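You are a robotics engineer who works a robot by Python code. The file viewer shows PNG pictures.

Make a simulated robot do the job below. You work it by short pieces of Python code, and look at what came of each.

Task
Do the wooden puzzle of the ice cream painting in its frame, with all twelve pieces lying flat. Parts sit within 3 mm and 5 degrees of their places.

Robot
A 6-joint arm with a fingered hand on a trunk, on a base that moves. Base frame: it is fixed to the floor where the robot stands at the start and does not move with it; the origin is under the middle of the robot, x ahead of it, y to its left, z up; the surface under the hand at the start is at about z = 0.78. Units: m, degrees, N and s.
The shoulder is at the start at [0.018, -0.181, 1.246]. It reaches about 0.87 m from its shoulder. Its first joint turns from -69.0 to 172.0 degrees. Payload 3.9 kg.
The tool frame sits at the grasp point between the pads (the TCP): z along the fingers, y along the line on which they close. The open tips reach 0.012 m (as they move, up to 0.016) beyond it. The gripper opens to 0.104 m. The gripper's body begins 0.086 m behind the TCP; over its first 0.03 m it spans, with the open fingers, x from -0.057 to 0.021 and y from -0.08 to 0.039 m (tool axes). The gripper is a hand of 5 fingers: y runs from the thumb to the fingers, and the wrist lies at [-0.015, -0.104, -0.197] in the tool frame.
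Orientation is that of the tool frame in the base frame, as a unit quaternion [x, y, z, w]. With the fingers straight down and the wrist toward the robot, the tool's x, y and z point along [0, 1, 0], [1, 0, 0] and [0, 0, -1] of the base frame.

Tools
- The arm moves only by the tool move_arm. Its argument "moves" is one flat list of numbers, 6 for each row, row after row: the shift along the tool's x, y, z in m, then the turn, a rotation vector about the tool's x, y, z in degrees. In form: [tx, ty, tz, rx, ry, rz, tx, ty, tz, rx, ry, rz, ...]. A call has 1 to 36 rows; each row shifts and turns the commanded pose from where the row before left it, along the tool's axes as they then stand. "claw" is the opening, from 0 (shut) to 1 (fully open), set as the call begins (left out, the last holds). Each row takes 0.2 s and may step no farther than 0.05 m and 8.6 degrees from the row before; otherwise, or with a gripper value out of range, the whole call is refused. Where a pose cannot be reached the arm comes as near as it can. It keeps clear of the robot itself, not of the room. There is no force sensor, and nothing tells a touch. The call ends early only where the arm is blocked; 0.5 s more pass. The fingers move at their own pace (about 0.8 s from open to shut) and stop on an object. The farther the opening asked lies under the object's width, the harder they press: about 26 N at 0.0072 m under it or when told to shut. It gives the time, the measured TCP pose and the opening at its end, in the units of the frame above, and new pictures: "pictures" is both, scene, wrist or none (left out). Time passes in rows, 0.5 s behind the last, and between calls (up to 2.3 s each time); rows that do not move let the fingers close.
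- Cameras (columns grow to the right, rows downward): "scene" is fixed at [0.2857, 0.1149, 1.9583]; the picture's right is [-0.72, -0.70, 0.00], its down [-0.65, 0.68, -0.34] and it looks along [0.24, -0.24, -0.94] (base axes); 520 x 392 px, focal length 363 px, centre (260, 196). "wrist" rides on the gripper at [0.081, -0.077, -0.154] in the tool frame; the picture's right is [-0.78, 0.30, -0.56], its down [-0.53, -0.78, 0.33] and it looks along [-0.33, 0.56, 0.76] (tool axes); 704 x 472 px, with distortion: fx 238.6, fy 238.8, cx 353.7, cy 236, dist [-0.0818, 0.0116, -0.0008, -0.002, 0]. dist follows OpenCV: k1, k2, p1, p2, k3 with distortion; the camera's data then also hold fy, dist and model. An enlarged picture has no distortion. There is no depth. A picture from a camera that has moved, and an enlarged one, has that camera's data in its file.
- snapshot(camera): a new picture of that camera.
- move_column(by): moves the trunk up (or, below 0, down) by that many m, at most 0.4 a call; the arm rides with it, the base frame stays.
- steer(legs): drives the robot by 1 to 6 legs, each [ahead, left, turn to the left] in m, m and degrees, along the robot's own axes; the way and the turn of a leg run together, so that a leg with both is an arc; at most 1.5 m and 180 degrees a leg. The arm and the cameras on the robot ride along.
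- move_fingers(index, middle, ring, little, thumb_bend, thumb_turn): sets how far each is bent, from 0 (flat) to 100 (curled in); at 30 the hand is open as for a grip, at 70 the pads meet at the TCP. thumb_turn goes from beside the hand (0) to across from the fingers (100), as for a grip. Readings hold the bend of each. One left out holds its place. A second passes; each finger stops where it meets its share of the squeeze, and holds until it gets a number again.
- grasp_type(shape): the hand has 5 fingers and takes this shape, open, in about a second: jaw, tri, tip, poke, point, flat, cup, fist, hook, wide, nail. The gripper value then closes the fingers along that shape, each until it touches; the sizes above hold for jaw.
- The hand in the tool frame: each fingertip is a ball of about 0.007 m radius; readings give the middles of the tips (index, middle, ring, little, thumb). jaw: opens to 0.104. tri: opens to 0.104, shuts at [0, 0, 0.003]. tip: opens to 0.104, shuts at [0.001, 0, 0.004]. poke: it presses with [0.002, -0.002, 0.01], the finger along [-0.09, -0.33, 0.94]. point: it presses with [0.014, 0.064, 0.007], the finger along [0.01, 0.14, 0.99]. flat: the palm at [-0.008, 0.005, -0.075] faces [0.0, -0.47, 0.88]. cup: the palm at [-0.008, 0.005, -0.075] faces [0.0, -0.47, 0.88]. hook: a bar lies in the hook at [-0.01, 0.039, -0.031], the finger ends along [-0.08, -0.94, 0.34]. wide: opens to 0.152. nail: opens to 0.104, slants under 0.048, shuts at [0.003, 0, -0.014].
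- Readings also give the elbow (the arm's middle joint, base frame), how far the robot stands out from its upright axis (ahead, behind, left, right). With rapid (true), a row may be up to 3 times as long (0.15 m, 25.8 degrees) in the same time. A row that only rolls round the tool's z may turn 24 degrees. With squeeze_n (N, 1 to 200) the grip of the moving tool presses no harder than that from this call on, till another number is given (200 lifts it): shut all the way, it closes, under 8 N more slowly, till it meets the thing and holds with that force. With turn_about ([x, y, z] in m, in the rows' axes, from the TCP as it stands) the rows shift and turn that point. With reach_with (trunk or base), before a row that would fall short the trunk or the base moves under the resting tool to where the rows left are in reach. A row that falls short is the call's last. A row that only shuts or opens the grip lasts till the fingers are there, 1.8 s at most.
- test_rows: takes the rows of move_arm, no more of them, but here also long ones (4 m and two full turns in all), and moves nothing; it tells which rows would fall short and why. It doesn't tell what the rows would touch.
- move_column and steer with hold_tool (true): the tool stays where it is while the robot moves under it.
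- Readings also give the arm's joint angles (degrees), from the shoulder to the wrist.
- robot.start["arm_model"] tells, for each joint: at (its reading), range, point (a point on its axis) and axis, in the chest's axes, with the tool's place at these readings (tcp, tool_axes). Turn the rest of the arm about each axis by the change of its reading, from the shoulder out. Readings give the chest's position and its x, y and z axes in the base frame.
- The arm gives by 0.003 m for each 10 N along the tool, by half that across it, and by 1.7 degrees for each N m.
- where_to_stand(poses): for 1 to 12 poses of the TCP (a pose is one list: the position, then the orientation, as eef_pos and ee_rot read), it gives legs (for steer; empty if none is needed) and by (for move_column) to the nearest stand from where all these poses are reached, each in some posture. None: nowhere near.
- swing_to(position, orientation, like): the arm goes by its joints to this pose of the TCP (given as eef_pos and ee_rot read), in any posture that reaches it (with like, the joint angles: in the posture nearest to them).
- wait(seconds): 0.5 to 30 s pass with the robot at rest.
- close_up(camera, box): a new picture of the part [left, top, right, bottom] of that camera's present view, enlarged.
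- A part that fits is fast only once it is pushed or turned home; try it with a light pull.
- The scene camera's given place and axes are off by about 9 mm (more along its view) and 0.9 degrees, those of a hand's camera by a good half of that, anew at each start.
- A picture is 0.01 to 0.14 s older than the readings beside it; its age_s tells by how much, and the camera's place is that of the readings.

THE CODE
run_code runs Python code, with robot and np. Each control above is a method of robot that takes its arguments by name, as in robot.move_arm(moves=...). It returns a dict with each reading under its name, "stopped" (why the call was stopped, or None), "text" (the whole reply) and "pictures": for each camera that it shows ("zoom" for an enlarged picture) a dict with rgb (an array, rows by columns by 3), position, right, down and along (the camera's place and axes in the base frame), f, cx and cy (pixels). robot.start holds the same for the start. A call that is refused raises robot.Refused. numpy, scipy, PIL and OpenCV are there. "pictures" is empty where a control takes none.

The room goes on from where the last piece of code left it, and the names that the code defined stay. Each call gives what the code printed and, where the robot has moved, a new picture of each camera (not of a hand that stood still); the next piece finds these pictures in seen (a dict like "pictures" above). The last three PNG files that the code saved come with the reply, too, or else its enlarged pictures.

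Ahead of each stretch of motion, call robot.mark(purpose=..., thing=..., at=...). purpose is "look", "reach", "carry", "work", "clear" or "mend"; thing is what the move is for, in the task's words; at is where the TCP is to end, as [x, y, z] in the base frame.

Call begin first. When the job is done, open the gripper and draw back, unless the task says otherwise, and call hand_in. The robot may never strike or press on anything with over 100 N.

Request:
begin()

```text
The code runs in /workdir/runs/start0.
time: 0.0
eef_pos: [0.4439, -0.2492, 1.0297]
ee_rot: [0.706, 0.708, 0.0, -0.001]
gripper_width: 0.1033
shape: jaw
bend: [30.0, 30.0, 30.0, 30.0, 30.0, 97.0]
fingertips: [[0.0064, 0.0571, 0.0027], [-0.011, 0.0588, 0.0035], [-0.0277, 0.0595, 0.0], [-0.0433, 0.0578, -0.0189], [0.0002, -0.0597, 0.0023]]
joint angles: [-28.5, 133.1, 0.0, 135.7, 30.7, -33.6, 108.9]
elbow: [0.1555, -0.4233, 1.4261]
trunk travel left (down, up): [-0.35, 0.107]
robot x, y, heading: [-0.0021, 0.0001, 0.0]
stands out: [0.52, 0.284, 0.284, 0.508]
chest position: [-0.0213, -0.0056, 1.2459]
chest axes: [[0.9995, 0.0001, -0.0325], [0.0, 1.0, 0.0032], [0.0325, -0.0032, 0.9995]]
at 0 s; pictures: scene, wrist
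```

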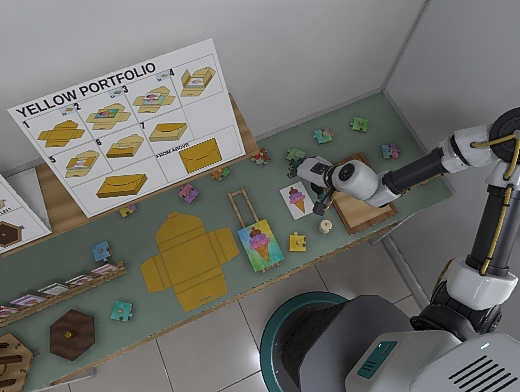

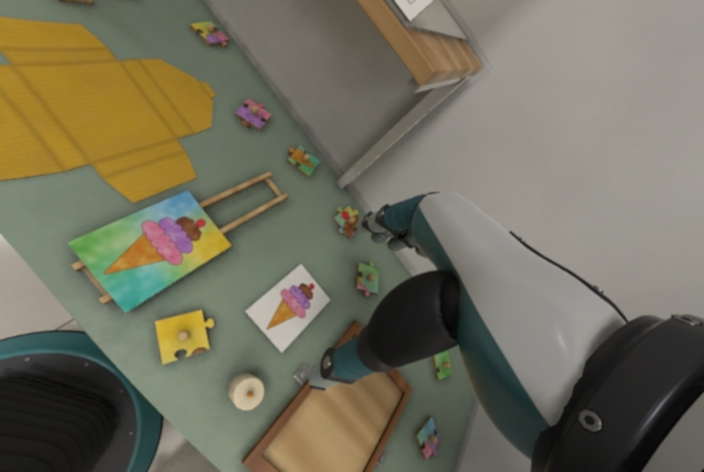

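```python
import json
for k,v in robot.start.items():
    if k!='pictures': print(k, v)
for c,p in robot.start['pictures'].items():
    print(c,{k:(v if k!='rgb' else v.shape) for k,v in p.items()})
r=robot.close_up(camera='scene',box=[240,90,440,240])
print(r['text'])
print({k:(v if k!='rgb' else v.shape) for k,v in r['pictures']['zoom'].items()})
```

```text
stopped None
text time: 0.0
eef_pos: [0.4439, -0.2492, 1.0297]
ee_rot: [0.706, 0.708, 0.0, -0.001]
gripper_width: 0.1033
shape: jaw
bend: [30.0, 30.0, 30.0, 30.0, 30.0, 97.0]
fingertips: [[0.0064, 0.0571, 0.0027], [-0.011, 0.0588, 0.0035], [-0.0277, 0.0595, 0.0], [-0.0433, 0.0578, -0.0189], [0.0002, -0.0597, 0.0023]]
joint angles: [-28.5, 133.1, 0.0, 135.7, 30.7, -33.6, 108.9]
elbow: [0.1555, -0.4233, 1.4261]
trunk travel left (down, up): [-0.35, 0.107]
robot x, y, heading: [-0.0021, 0.0001, 0.0]
stands out: [0.52, 0.284, 0.284, 0.508]
chest position: [-0.0213, -0.0056, 1.2459]
chest axes: [[0.9995, 0.0001, -0.0325], [0.0, 1.0, 0.0032], [0.0325, -0.0032, 0.9995]]
time 0.0
eef_pos [0.4439, -0.2492, 1.0297]
ee_rot [0.706, 0.708, 0.0, -0.001]
gripper_width 0.1033
shape jaw
bend [30.0, 30.0, 30.0, 30.0, 30.0, 97.0]
fingertips [[0.0064, 0.0571, 0.0027], [-0.011, 0.0588, 0.0035], [-0.0277, 0.0595, 0.0], [-0.0433, 0.0578, -0.0189], [0.0002, -0.0597, 0.0023]]
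joint angles [-28.5, 133.1, 0.0, 135.7, 30.7, -33.6, 108.9]
elbow [0.1555, -0.4233, 1.4261]
trunk travel left (down, up) [-0.35, 0.107]
robot x, y, heading [-0.0021, 0.0001, 0.0]
stands out [0.52, 0.284, 0.284, 0.508]
chest position [-0.0213, -0.0056, 1.2459]
chest axes [[0.9995, 0.0001, -0.0325], [0.0, 1.0, 0.0032], [0.0325, -0.0032, 0.9995]]
arm_model {'at': [-28.48, 133.05, 0.0, 135.7, 30.73, -33.63, 108.92], 'range': [[-66.0, 170.0], [-23.0, 147.0], [0.0, 0.0], [2.0, 144.0], [-164.0, 164.0], [-115.0, 115.0], [-172.0, 172.0]], 'point': [[0.039, -0.1077, 0.0014], [0.039, -0.1774, 0.0016], [0.0713, -0.2497, 0.0614], [0.1728, -0.4186, 0.1868], [0.2354, -0.3834, 0.1151], [0.3595, -0.2559, -0.0057], [0.394, -0.2561, -0.0486]], 'axis': [[-0.0001, -1.0, 0.0032], [-0.8794, 0.0016, 0.4761], [0.0, 0.0, 0.0], [0.348, 0.6846, 0.6404], [0.3817, 0.5205, -0.7638], [0.7367, 0.3278, 0.5915], [0.6269, -0.0033, -0.7791]], 'slides': [False, False, False, False, False, False, False], 'tcp': [0.4702, -0.2417, -0.1996], 'tool_axes': [[-0.0008, 1.0, -0.0048], [0.9995, 0.0009, 0.0318], [0.0318, -0.0048, -0.9995]]}
scene {'position': array([0.2857, 0.1149, 1.9583]), 'right': array([-0.7181, -0.6959,  0.    ]), 'down': array([-0.6543,  0.6753, -0.3404]), 'along': array([ 0.2369, -0.2445, -0.9403]), 'f': 362.7, 'cx': 260.0, 'cy': 196.0, 'age_s': 0.088, 'rgb': (392, 520, 3)}
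wrist {'position': array([ 0.3667, -0.1667,  1.1816]), 'right': array([ 0.2984, -0.7769,  0.5545]), 'down': array([-0.7773, -0.535 , -0.3312]), 'along': array([ 0.5538, -0.3321, -0.7635]), 'f': 238.6, 'cx': 353.7, 'cy': 236.0, 'fy': 238.8, 'dist': array([-0.0818,  0.0116, -0.0008, -0.002 ,  0.    ]), 'model': 'radial', 'age_s': 0.05, 'rgb': (472, 704, 3)}
2.60 times; it has an f, cx and cy of its own
{'position': array([0.2857, 0.1149, 1.9583]), 'right': array([-0.7181, -0.6959,  0.    ]), 'down': array([-0.6543,  0.6753, -0.3404]), 'along': array([ 0.2369, -0.2445, -0.9403]), 'f': 943.1, 'cx': 52.0, 'cy': 276.6, 'age_s': 0.088, 'rgb': (392, 520, 3)}
at 0 s; pictures: 002_zoom.png
```

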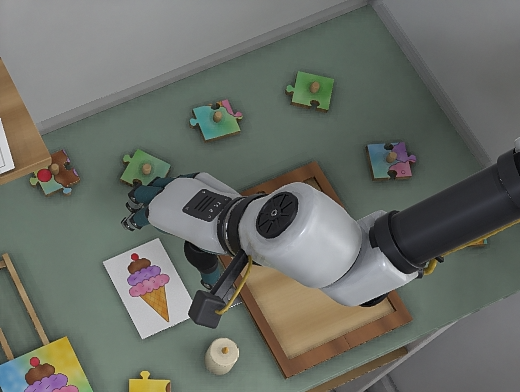

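```python
import cv2, os
from PIL import Image
from scipy.spatial.transform import Rotation as Rot
def camR(p): return np.array([p['right'],p['down'],p['along']])
def proj(p,X):
    X=np.asarray(X,float); d=(X-p['position'])@camR(p).T
    x=d[...,0]/d[...,2]; y=d[...,1]/d[...,2]
    if 'dist' in p and p.get('dist') is not None:
        k1,k2,p1,p2,k3=p['dist']; r2=x*x+y*y
        rad=1+k1*r2+k2*r2*r2+k3*r2**3
        x,y=x*rad+2*p1*x*y+p2*(r2+2*x*x), y*rad+p1*(r2+2*y*y)+2*p2*x*y
    return np.stack([p['f']*x+p['cx'],p.get('fy',p['f'])*y+p['cy']],-1)
def ray(p,uv):
    uv=np.asarray(uv,float)
    if 'dist' in p and p.get('dist') is not None:
        K=np.array([[p['f'],0,p['cx']],[0,p.get('fy',p['f']),p['cy']],[0,0,1]])
        xy=cv2.undistortPointsIter(uv.reshape(-1,1,2),K,np.array(p['dist']),None,None,(3,50,1e-9)).reshape(uv.shape)
    else:
        xy=(uv-[p['cx'],p['cy']])/[p['f'],p.get('fy',p['f'])]
    d=np.concatenate([xy,np.ones(xy.shape[:-1]+(1,))],-1)@np.linalg.inv(camR(p)).T
    return d
def unproj(p,uv,z):
    d=ray(p,uv); t=(z-p['position'][2])/d[...,2]
    return p['position']+d*t[...,None]
def save(name,a): Image.fromarray(np.ascontiguousarray(a)).save(name)
def tiles(cam,x0,y0,x1,y1,w,h,ov=4):
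    out=[]
    y=y0
    while y<y1:
        x=x0
        while x<x1:
            W,H=(520,392) if cam=='scene' else (704,472)
            xx=min(x,W-w); yy=min(y,H-h)
            out.append(robot.close_up(camera=cam,box=[xx,yy,xx+w,yy+h])['pictures']['zoom'])
            x+=w-ov
        y+=h-ov
    return out
def ortho(pics,xr,yr,z,res):
    # image: up=+x, right=-y
    xs=np.arange(xr[1],xr[0],-res); ys=np.arange(yr[1],yr[0],-res)
    X,Y=np.meshgrid(xs,ys,indexing='ij'); P=np.stack([X,Y,np.full_like(X,z)],-1)
    acc=np.zeros(X.shape+(3,),np.float32); ws=np.zeros(X.shape,np.float32)
    for p in pics:
        uv=proj(p,P).astype(np.float32); H,W=p['rgb'].shape[:2]
        w=np.minimum(np.minimum(uv[...,0],W-1-uv[...,0]),np.minimum(uv[...,1],H-1-uv[...,1])).clip(0,10)
        w*=((P-p['position'])@p['along']>0)
        if not w.any(): continue
        im=cv2.remap(p['rgb'],uv[...,0]-0.5,uv[...,1]-0.5,cv2.INTER_LINEAR,borderMode=cv2.BORDER_REPLICATE)
        acc+=im*w[...,None]; ws+=w
    return (acc/np.maximum(ws,1e-6)[...,None]).astype(np.uint8)
S0=tiles('scene',0,70,500,390,87,65)
print(len(S0),S0[0]['f'])
o=ortho(S0,(0.2,0.95),(-0.85,0.85),0.78,0.001)
save('o.png',o)
```

```text
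42 2168.0
at 0 s; pictures: o.png
```

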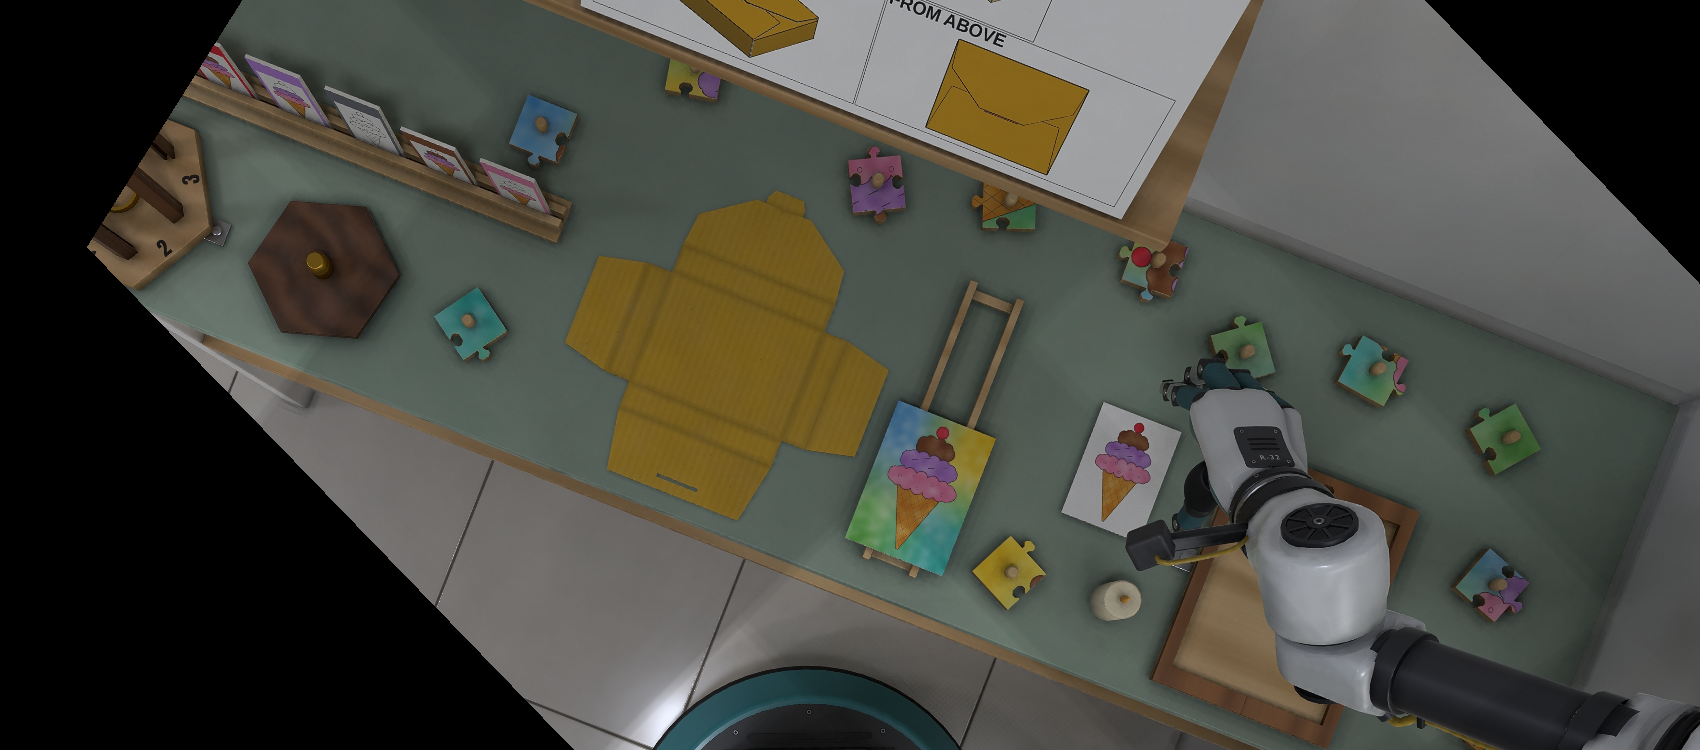

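```python
W0=tiles('wrist',0,0,700,470,176,118)
print(len(W0),W0[0]['f'],W0[0]['rgb'].shape, W0[0].keys())
o=ortho(W0,(0.1,1.05),(-0.85,0.85),0.78,0.001)
save('ow.png',o)
r=robot.close_up(camera='wrist',box=[200,0,560,240]); save('w1.png',r['pictures']['zoom']['rgb'])
r=robot.close_up(camera='scene',box=[0,20,280,230]); save('s1.png',r['pictures']['zoom']['rgb'])
```

```text
25 768.2 (474, 704, 3) dict_keys(['position', 'right', 'down', 'along', 'f', 'cx', 'cy', 'age_s', 'rgb'])
at 0 s; pictures: ow.png, w1.png, s1.png
```

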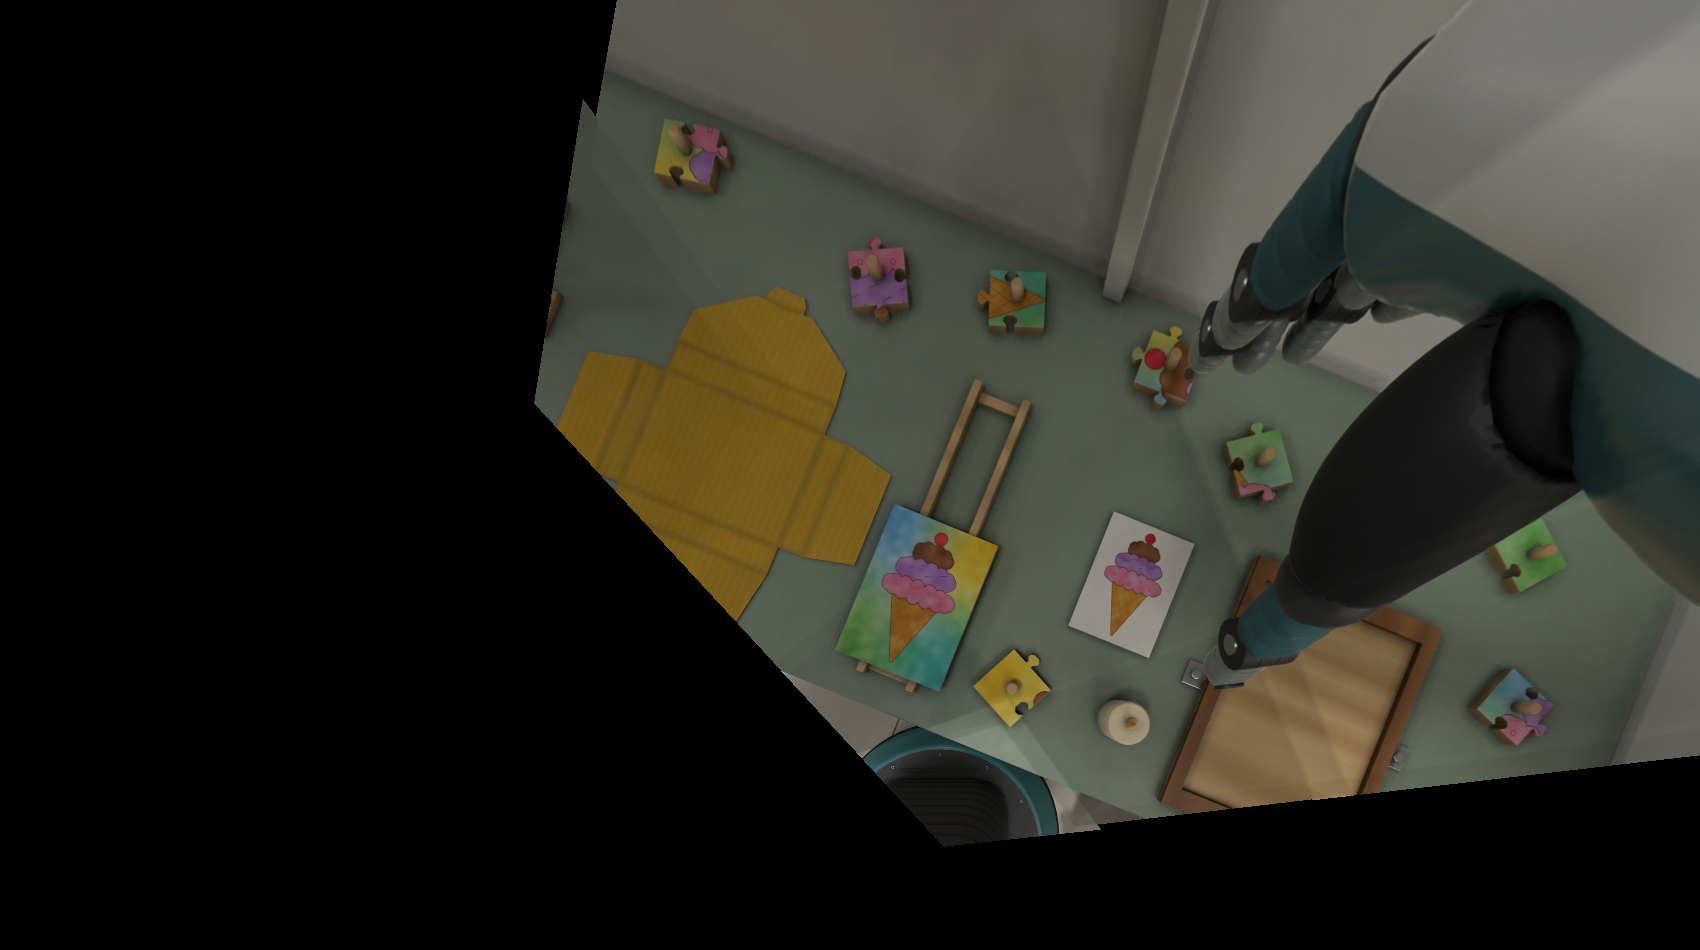

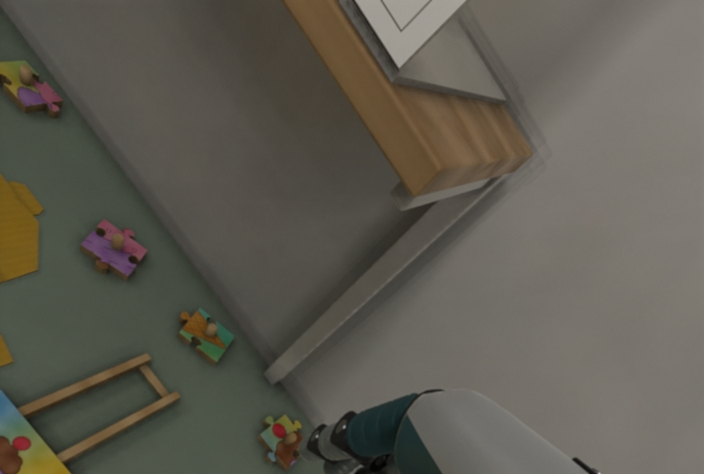

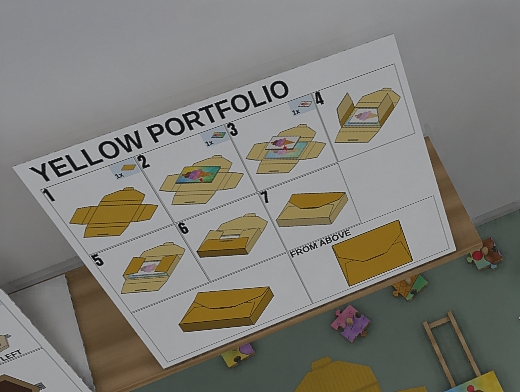

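```python
def px2xy(u,v): return np.array([0.95-v*0.001, 0.85-u*0.001])
P0={'TL':(542,128),'BR':(470,323),'R1':(693,70),'M1':(877,183),'BM':(1008,203),'TM':(1155,268),'L2':(1243,352),'R2':(1373,370),'BL':(1503,440),'L1':(1492,585),'TR':(1010,572)}
P0={k:px2xy(*v) for k,v in P0.items()}
for k,v in P0.items(): print(k,v)
def crop(pics,c,z,h=0.055,res=0.0003): return ortho(pics,(c[0]-h,c[0]+h),(c[1]-h,c[1]+h),z,res)
def grid(ims,n):
    H=max(i.shape[0] for i in ims);W=max(i.shape[1] for i in ims)
    m=(len(ims)+n-1)//n; G=np.zeros((H*m,W*n,3),np.uint8)
    for j,i in enumerate(ims): G[j//n*H:j//n*H+i.shape[0],j%n*W:j%n*W+i.shape[1]]=i
    return G
def lab(im,t):
    im=np.ascontiguousarray(im); cv2.putText(im,t,(5,22),cv2.FONT_HERSHEY_SIMPLEX,0.7,(255,255,255),2); return im
def br(im,g=1.5): return (im.astype(np.float32)*g).clip(0,255).astype(np.uint8)
save('a.png',grid([lab(br(crop(S0,v,0.78)),k) for k,v in P0.items()]+[br(crop(S0,px2xy(920,488),0.78,0.11,0.0006))],4))
save('b.png',grid([lab(br(crop(W0,v,0.78)),k) for k,v in P0.items()],4))
```

```text
TL [0.822 0.308]
BR [0.627 0.38 ]
R1 [0.88  0.157]
M1 [ 0.767 -0.027]
BM [ 0.747 -0.158]
TM [ 0.682 -0.305]
L2 [ 0.598 -0.393]
R2 [ 0.58  -0.523]
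BL [ 0.51  -0.653]
L1 [ 0.365 -0.642]
TR [ 0.378 -0.16 ]
at 0 s; pictures: a.png, b.png
```

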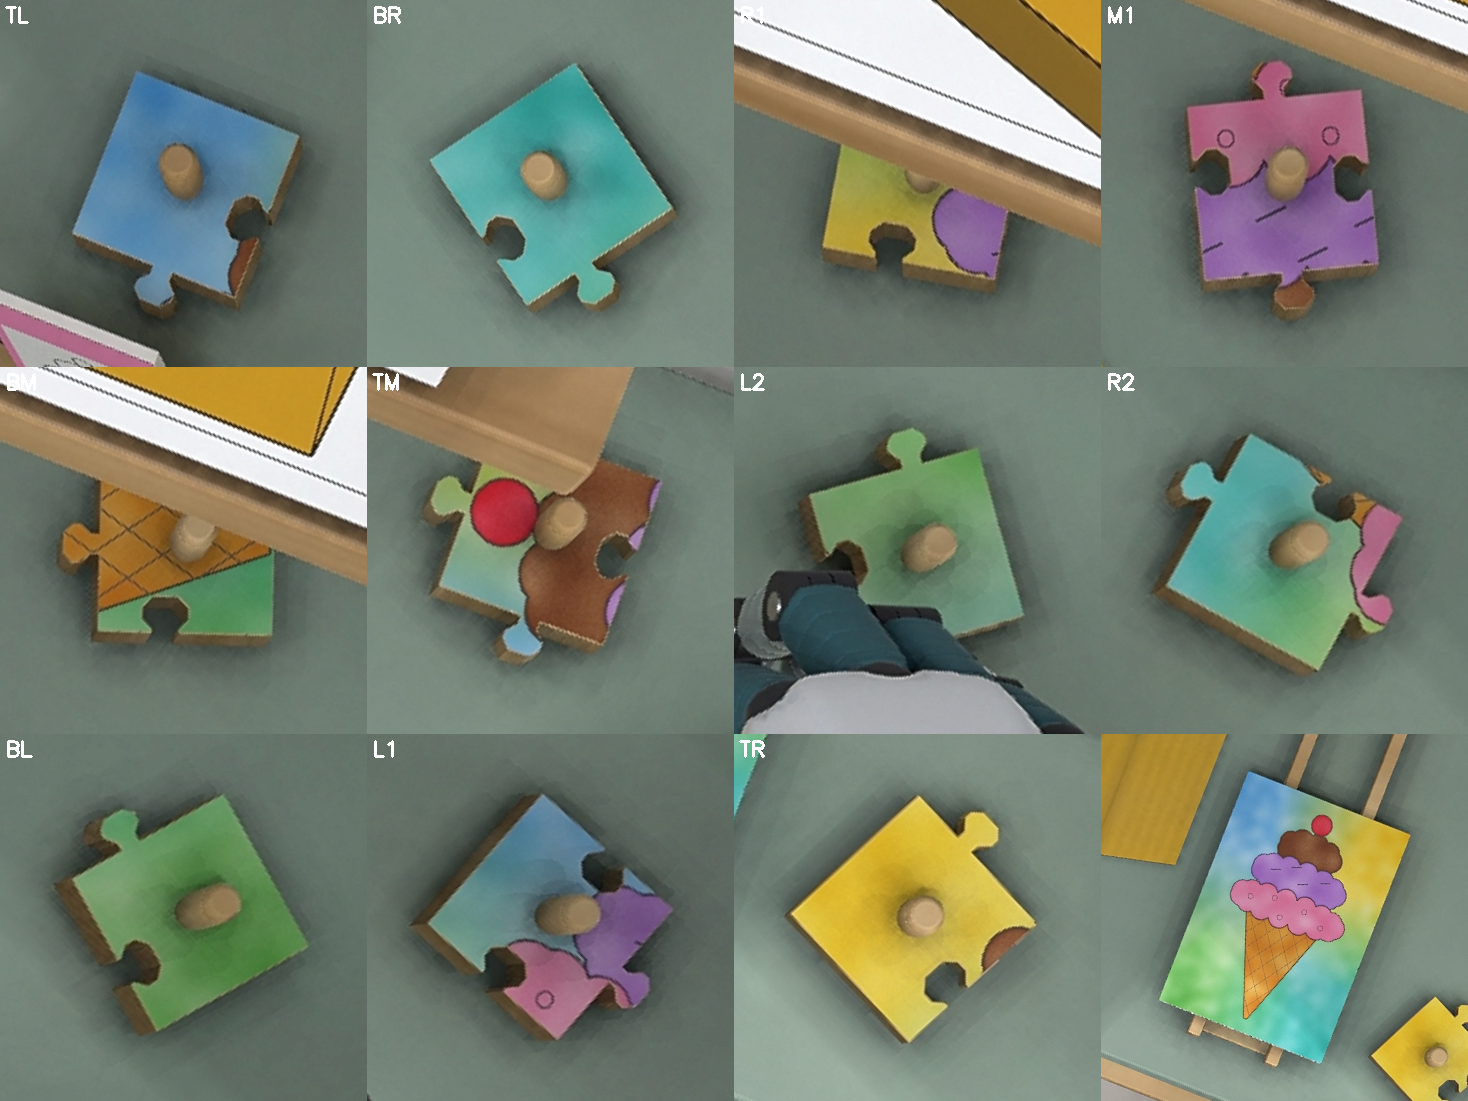

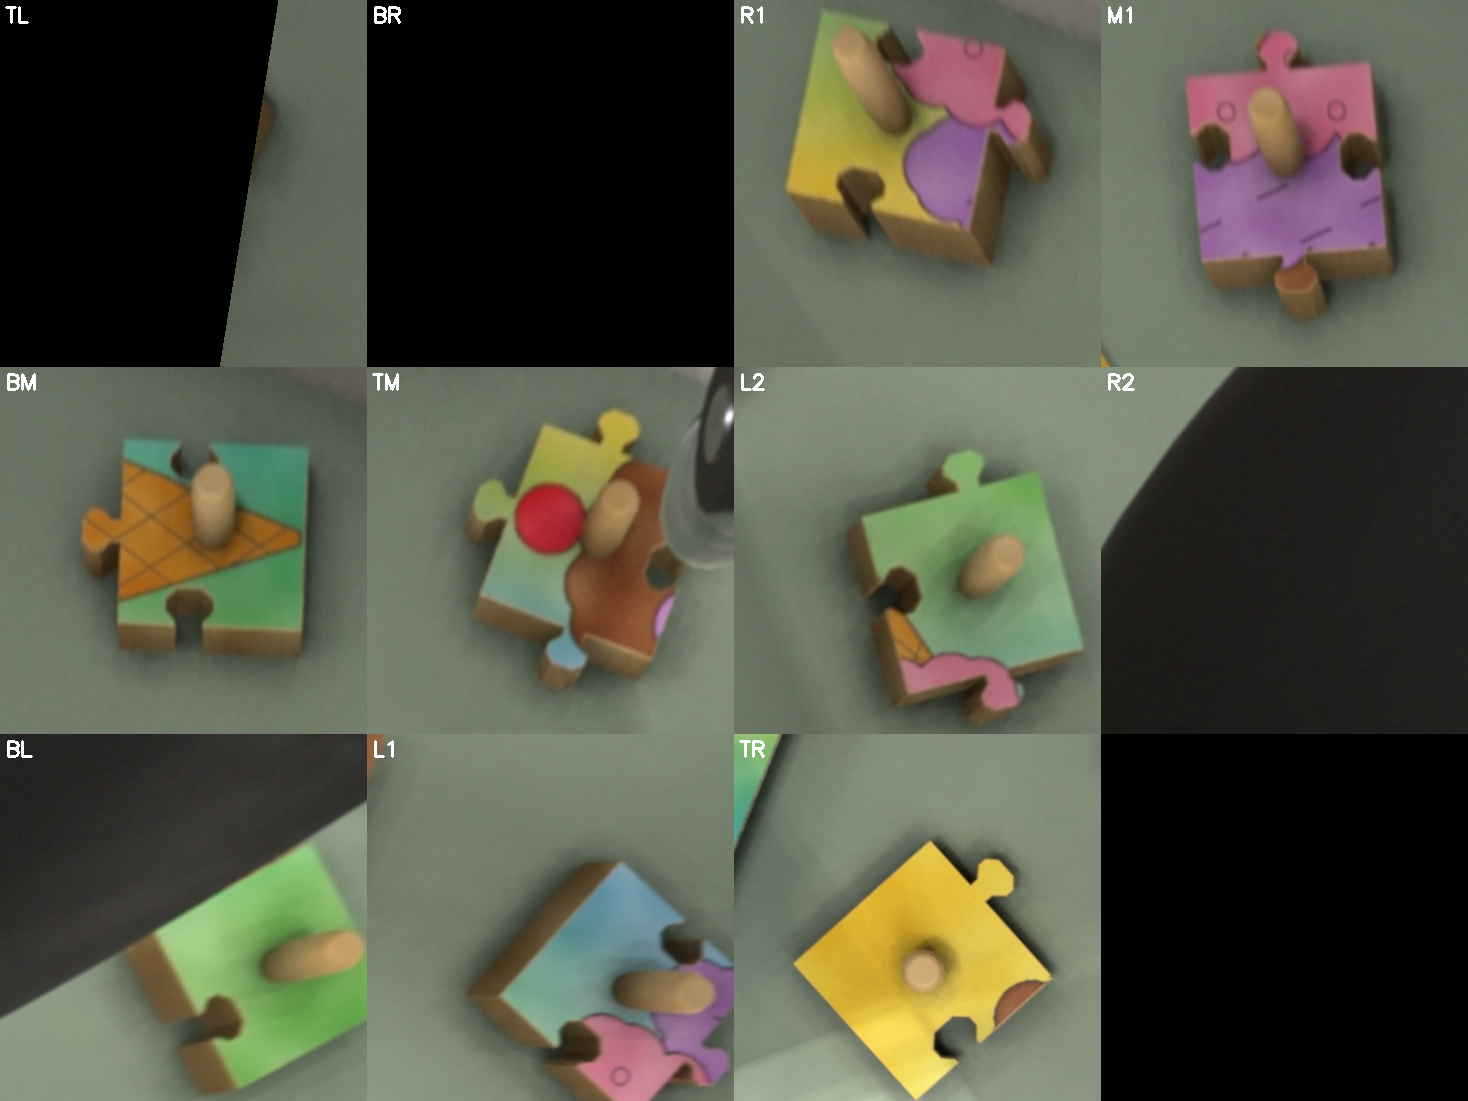

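```python
import time
save('a.png',br(ortho(S0,(0.05,0.6),(-0.85,-0.2),0.78,0.0005),1.4))
r=robot.close_up(camera='wrist',box=[230,300,490,472]); save('w1.png',br(r['pictures']['zoom']['rgb'],1.3))
r=robot.close_up(camera='scene',box=[0,130,180,265]); save('s1.png',br(r['pictures']['zoom']['rgb'],1.3))
```

```text
at 0 s; pictures: a.png, w1.png, s1.png
```

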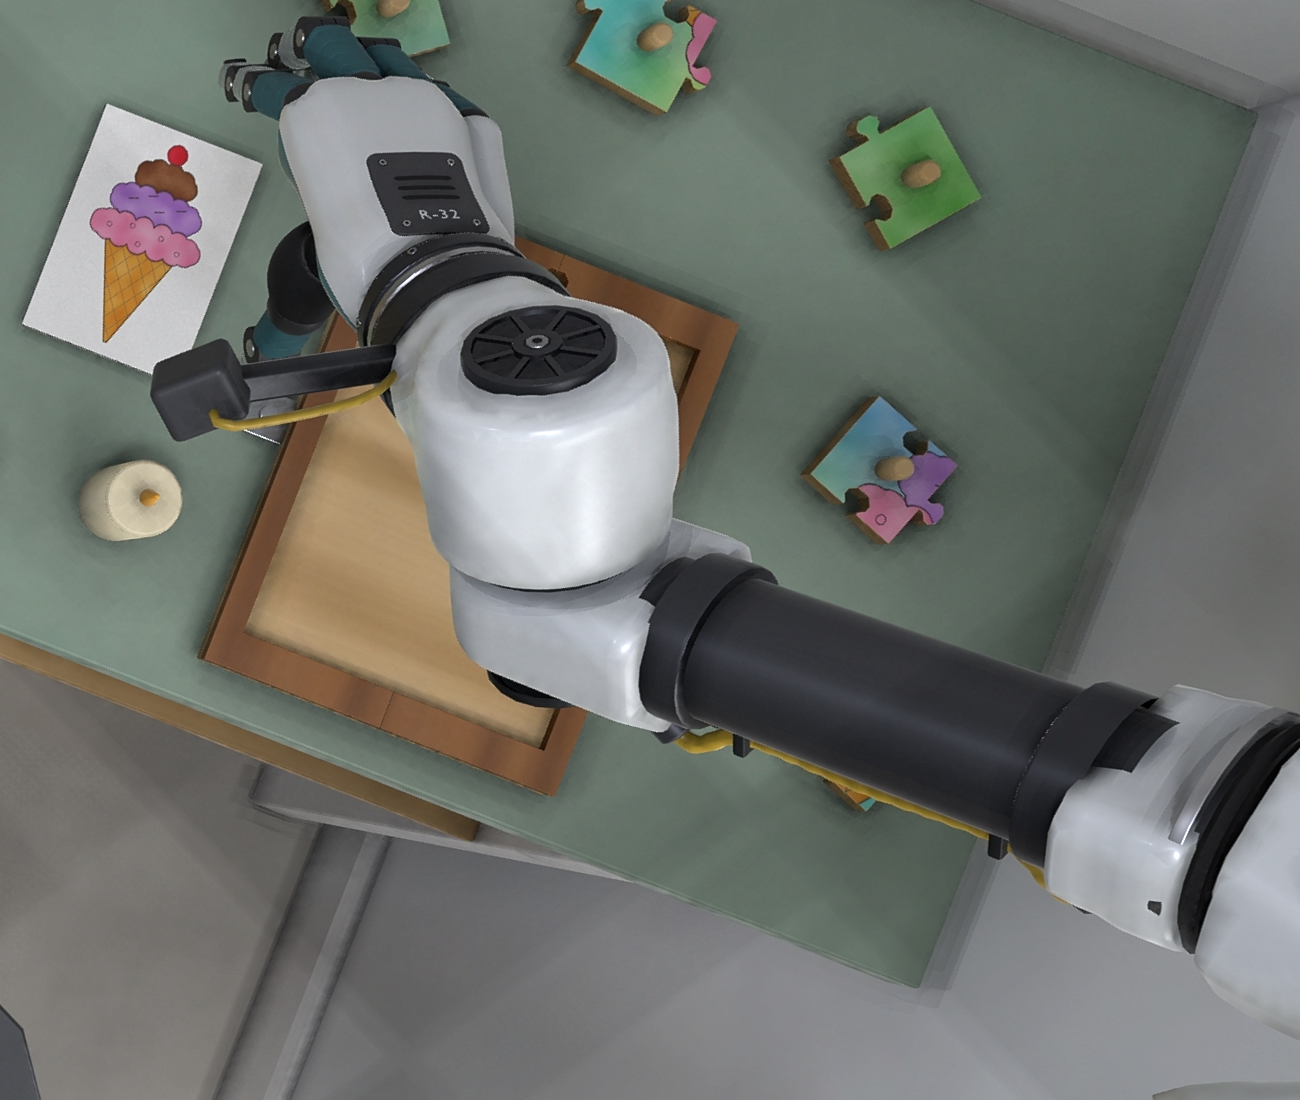

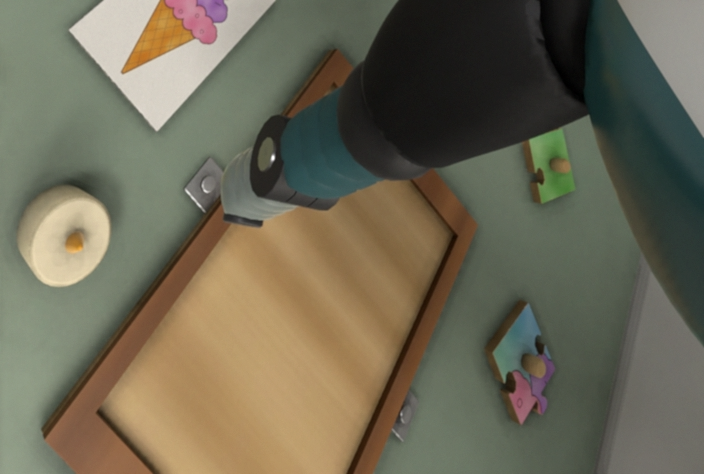

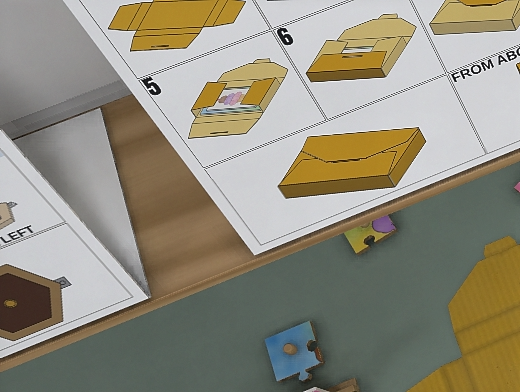

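```python
from scipy.optimize import least_squares
AM=robot.start['arm_model']
A_at=np.array(AM['at']);A_p=np.array(AM['point']);A_ax=np.array(AM['axis']);A_rng=np.array(AM['range'])
A_T=np.eye(4);A_T[:3,:3]=Rot.from_matrix(np.array(AM['tool_axes']).T).as_matrix();A_T[:3,3]=AM['tcp']
def mkT(R=None,t=None):
    T=np.eye(4)
    if R is not None:T[:3,:3]=R
    if t is not None:T[:3,3]=t
    return T
def rv(v): return cv2.Rodrigues(np.asarray(v,float))[0]
def fk(q,pts=False):
    T=np.eye(4);P=[];AX=[]
    for i in range(7):
        P.append(T[:3,:3]@A_p[i]+T[:3,3]);AX.append(T[:3,:3]@A_ax[i])
        if i==2: continue
        R=rv(A_ax[i]/np.linalg.norm(A_ax[i])*np.radians(q[i]-A_at[i]))
        T=T@mkT(R,A_p[i]-R@A_p[i])
    return (T@A_T,np.array(P),np.array(AX)) if pts else T@A_T
def chestT(r): return mkT(Rot.from_matrix(np.array(r['chest axes']).T).as_matrix(),r['chest position'])
def tcpT(r): return mkT(Rot.from_quat(r['ee_rot']).as_matrix(),r['eef_pos'])
C0=chestT(robot.start)
print(C0@fk(A_at)); print(tcpT(robot.start))
T,P,AX=fk(A_at,True); print((P@C0[:3,:3].T+C0[:3,3]).round(3))
print('joint points in tool', ((P-T[:3,3])@T[:3,:3]).round(3), (AX@T[:3,:3]).round(3))
def tri(obs):
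    A=np.zeros((3,3));b=np.zeros(3);L=[]
    for p,uv in obs:
        d=ray(p,np.array(uv,float));d/=np.linalg.norm(d);M=np.eye(3)-np.outer(d,d);A+=M;b+=M@p['position'];L.append((M,p['position']))
    X=np.linalg.solve(A,b); return X,[float(np.linalg.norm(M@(X-o))) for M,o in L]
zs=robot.close_up(camera='scene',box=[215,105,302,170])['pictures']['zoom']; save('a.png',zs['rgb'])
zw=robot.close_up(camera='wrist',box=[320,10,520,200])['pictures']['zoom']; save('b.png',br(zw['rgb']))
```

```text
[[-9.27427042e-04  9.99999327e-01 -6.97474188e-04  4.42164319e-01]
 [ 9.99998314e-01  9.26320404e-04 -1.58528904e-03 -2.46612264e-01]
 [-1.58464189e-03 -6.98943252e-04 -9.99998500e-01  1.03035185e+00]
 [ 0.00000000e+00  0.00000000e+00  0.00000000e+00  1.00000000e+00]]
[[-0.00282785  0.999995   -0.00141642  0.4439    ]
 [ 0.999995    0.00282985  0.00141242 -0.2492    ]
 [ 0.00141642 -0.00141242 -0.999998    1.0297    ]
 [ 0.          0.          0.          1.        ]]
[[ 0.018 -0.113  1.246]
 [ 0.018 -0.183  1.246]
 [ 0.052 -0.255  1.304]
 [ 0.157 -0.425  1.426]
 [ 0.218 -0.389  1.352]
 [ 0.338 -0.261  1.228]
 [ 0.371 -0.262  1.184]]
joint points in tool [[ 0.133 -0.424 -0.215]
 [ 0.064 -0.425 -0.215]
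 [-0.009 -0.39  -0.274]
 [-0.179 -0.285 -0.395]
 [-0.143 -0.225 -0.321]
 [-0.015 -0.104 -0.197]
 [-0.015 -0.071 -0.153]] [[-1.    -0.001  0.002]
 [-0.    -0.864 -0.504]
 [ 0.     0.     0.   ]
 [ 0.681  0.369 -0.632]
 [ 0.524  0.358  0.773]
 [ 0.324  0.755 -0.569]
 [-0.     0.602  0.799]]
at 0 s; pictures: a.png, b.png
```

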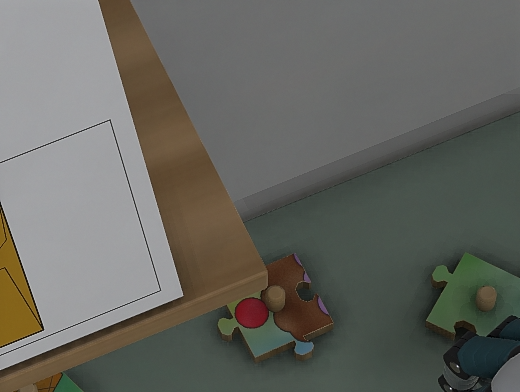

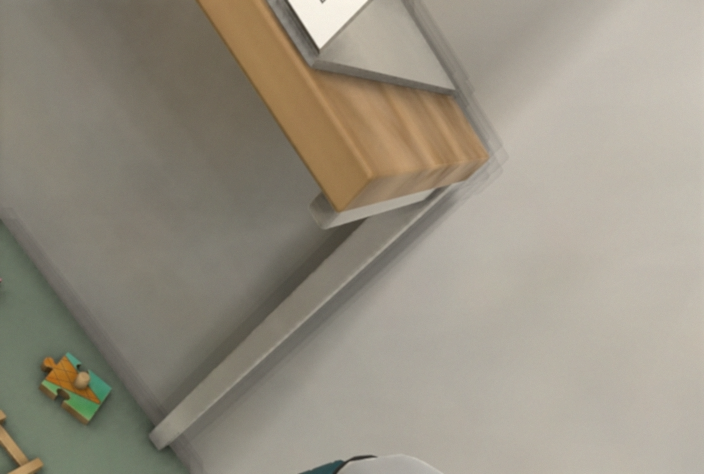

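```python
TH=np.radians(-21.0)
U=np.array([np.cos(TH),np.sin(TH),0]);V=np.array([-np.sin(TH),np.cos(TH),0])
def uv_(X): X=np.asarray(X); return np.round([X[:2]@U[:2],X[:2]@V[:2]]+list(X[2:]),4)
for n,a,b in [('shelf top',(267,268),(371,178)),('shelf bot',(266,286),(340,212)),('sign corner',(184,297),(320,50))]:
    X,e=tri([(zs,a),(zw,b)]); print(n,X.round(3),uv_(X),np.round(e,4))
for n,b in [('post foot',(150,436)),('post foot2',(160,449))]:
    print(n,uv_(unproj(zw,b,0.78)))
print('shelf back', uv_(unproj(zw,(490,158),1.13)))
# table edges from scene ortho
for n,a in dict(back1=(1190,208),back2=(1678,405),right=(1578,665),front1=(205,335),front2=(1150,700),front3=(700,528)).items():
    print(n,uv_(px2xy(*a)))
# stereo on flat things: card corners, envelope
ps=robot.start['pictures']['scene'];pw=robot.start['pictures']['wrist']
def stereo(a,b):
    Xa=np.append(px2xy(*a),0.78); Xb=np.array([1.05-b[1]*0.001,0.85-b[0]*0.001,0.78])
    return tri([(ps,proj(ps,Xa)),(pw,proj(pw,Xb))])
for n,a,b in [('card',(1104,403),(1114,512)),('card',(1181,432),(1194,544)),('card',(1062,512),(1069,626)),('env',(888,370),(891,475)),('env',(698,213),(694,310)),('env',(855,457),(854,565)),('frame',(1151,678),(1160,800)),('frame',(1419,513),(1443,631)),('TR corner',(973,571),(974,686)),('TR knob',(1012,572),(1012,689)),('candle',(1124,599),(1131,722))]:
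    X,e=stereo(a,b);print(n,X.round(4),uv_(X),np.round(e,4))
```

```text
shelf top [ 0.586 -0.201  1.12 ] [0.6192 0.0227 1.1204] [0.0065 0.0065]
shelf bot [ 0.586 -0.2    1.106] [0.6183 0.0231 1.1064] [0.0073 0.0073]
sign corner [ 0.6   -0.163  1.128] [0.6188 0.0627 1.1283] [0.0065 0.0065]
post foot [0.7972 0.0337 0.78  ]
post foot2 [0.797  0.0166 0.78  ]
shelf back [0.7734 0.0075 1.13  ]
back1 [ 0.8146 -0.0515]
back2 [ 0.8055 -0.5777]
right [ 0.527  -0.5775]
front1 [0.343  0.8226]
front2 [ 0.3409 -0.1905]
front3 [0.3402 0.2913]
card [ 0.5607 -0.2747  0.7236] [ 0.6219 -0.0555  0.7236] [0.0031 0.0031]
card [ 0.5248 -0.357   0.7323] [ 0.6179 -0.1452  0.7323] [0.008 0.008]
card [ 0.4389 -0.2273  0.7217] [ 0.4912 -0.0549  0.7217] [0.0066 0.0066]
env [ 0.5812 -0.0385  0.7704] [0.5564 0.1723 0.7704] [0.0013 0.0013]
env [0.735  0.1518 0.7853] [0.6318 0.4051 0.7853] [0.0001 0.0001]
env [ 0.4893 -0.0042  0.7789] [0.4583 0.1715 0.7789] [0.0039 0.0039]
frame [ 0.2729 -0.2779  0.8578] [ 0.3544 -0.1616  0.8578] [0.0041 0.0041]
frame [ 0.4211 -0.5373  0.8336] [ 0.5856 -0.3507  0.8336] [0.009 0.009]
TR corner [ 0.3711 -0.123   0.7895] [0.3906 0.0182 0.7895] [0.0074 0.0074]
TR knob [ 0.3688 -0.1595  0.8027] [ 0.4014 -0.0167  0.8027] [0.008 0.008]
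candle [ 0.3423 -0.2382  0.908 ] [ 0.4049 -0.0997  0.908 ] [0.0064 0.0064]
at 0 s; pictures: none, as the robot has not moved
```

```python
IDX=[0,1,3,4,5,6]
def Rdown(psi):  # psi: yaw of tool y from base x, deg
    a=np.radians(psi); y=np.array([np.cos(a),np.sin(a),0]); z=np.array([0,0,-1.]); return np.array([np.cross(y,z),y,z]).T
def ik(Tc,q0,it=60):
    q=np.array(q0,float)
    for k in range(it):
        T,P,AX=fk(q,True)
        e=np.concatenate([Tc[:3,3]-T[:3,3],0.2*cv2.Rodrigues(Tc[:3,:3]@T[:3,:3].T)[0].ravel()])
        if np.linalg.norm(e)<2e-5: return q,True
        J=np.array([np.concatenate([np.cross(AX[i],T[:3,3]-P[i]),0.2*AX[i]]) for i in IDX]).T
        dq=J.T@np.linalg.solve(J@J.T+1e-5*np.eye(6),e)
        m=np.abs(dq).max()
        if m>0.3:dq*=0.3/m
        q[IDX]+=np.degrees(dq)
    return q,False
def margin(q): return min(min(q[i]-A_rng[i,0],A_rng[i,1]-q[i]) for i in IDX)
def XY(u,v,z=0.): return U*u+V*v+np.array([0,0,z])
def chest_at(u,v,dz,head=0.):
    R=Rot.from_euler('z',head,degrees=True).as_matrix()
    return mkT(R,XY(u,v,dz))@C0
rng=np.random.default_rng(0)
def allik(Tc,n=30):
    S=[]
    for k in range(n):
        q0=rng.uniform(A_rng[:,0],A_rng[:,1]); q,ok=ik(Tc,q0)
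        if ok:
            q=(q+180)%360-180
            if margin(q)>0 and not any(np.abs(q-s).max()<1 for s in S): S.append(q)
    return S
np.set_printoptions(precision=3,suppress=True,linewidth=200)
for dz in (0,-0.15):
  C=chest_at(0,0,dz)
  print('dz',dz)
  for ps_ in range(-180,180,30):
    T=mkT(Rdown(ps_-21),XY(0.49,-0.277,0.82))
    S=allik(np.linalg.inv(C)@T,12)
    print(ps_,[ (s[IDX].round(0).tolist(), uv_((C@np.append(fk(s,True)[1][3],1))[:3]).round(2).tolist()) for s in S])
```

```text
dz 0
-180 []
-150 []
-120 []
-90 [([9.0, 18.0, 97.0, -19.0, -115.0, 100.0], [0.18, -0.23, 0.94])]
-60 [([-2.0, 22.0, 108.0, -15.0, -99.0, 80.0], [0.14, -0.28, 0.94])]
-30 [([-14.0, 35.0, 116.0, -0.0, -81.0, 67.0], [0.11, -0.36, 0.98]), ([-14.0, 64.0, 111.0, -156.0, 73.0, -103.0], [0.18, -0.45, 1.1]), ([-65.0, 143.0, 110.0, -148.0, 43.0, -20.0], [0.39, -0.26, 1.32])]
0 [([-29.0, 57.0, 117.0, 16.0, -53.0, 59.0], [0.12, -0.45, 1.08]), ([-57.0, 96.0, 113.0, -4.0, -36.0, 117.0], [0.24, -0.46, 1.24]), ([-27.0, 81.0, 106.0, -143.0, 40.0, -118.0], [0.2, -0.47, 1.19])]
30 [([-45.0, 91.0, 94.0, -73.0, 6.0, 157.0], [0.22, -0.47, 1.23]), ([-39.0, 86.0, 93.0, -84.0, 13.0, 163.0], [0.21, -0.47, 1.21])]
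60 [([-57.0, 98.0, 95.0, 7.0, 17.0, 58.0], [0.25, -0.45, 1.25]), ([-20.0, 68.0, 82.0, -71.0, 46.0, 110.0], [0.17, -0.46, 1.12]), ([-28.0, 80.0, 106.0, 96.0, -32.0, -39.0], [0.2, -0.47, 1.18])]
90 [([-4.0, 62.0, 93.0, 97.0, -73.0, -73.0], [0.2, -0.43, 1.09]), ([1.0, 57.0, 68.0, -83.0, 78.0, 83.0], [0.21, -0.41, 1.06])]
120 [([17.0, 49.0, 56.0, -102.0, 103.0, 57.0], [0.25, -0.37, 1.05])]
150 []
dz -0.15
-180 [([-53.0, 132.0, 73.0, -33.0, 85.0, 3.0], [0.35, -0.32, 1.2]), ([-52.0, 147.0, 85.0, 160.0, -77.0, -169.0], [0.37, -0.25, 1.24])]
-150 [([-51.0, 137.0, 79.0, -46.0, 81.0, -14.0], [0.36, -0.3, 1.22])]
-120 [([-46.0, 141.0, 90.0, -63.0, 74.0, -26.0], [0.35, -0.29, 1.24])]
-90 [([-41.0, 140.0, 101.0, -82.0, 65.0, -36.0], [0.34, -0.29, 1.26]), ([-38.0, 139.0, 126.0, 87.0, -67.0, 169.0], [0.33, -0.3, 1.27])]
-60 [([-31.0, 112.0, 134.0, 54.0, -82.0, 146.0], [0.28, -0.42, 1.18]), ([-33.0, 132.0, 113.0, -106.0, 61.0, -47.0], [0.31, -0.34, 1.26]), ([10.0, 67.0, 118.0, -146.0, 115.0, -87.0], [0.24, -0.43, 0.97])]
-30 []
0 []
30 []
60 []
90 []
120 [([16.0, 67.0, 96.0, 107.0, -105.0, -83.0], [0.25, -0.43, 0.98]), ([21.0, 61.0, 70.0, -88.0, 113.0, 74.0], [0.26, -0.4, 0.95])]
150 [([-50.0, 124.0, 73.0, -24.0, 82.0, 24.0], [0.33, -0.36, 1.18])]
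at 0 s; pictures: none, as the robot has not moved
```

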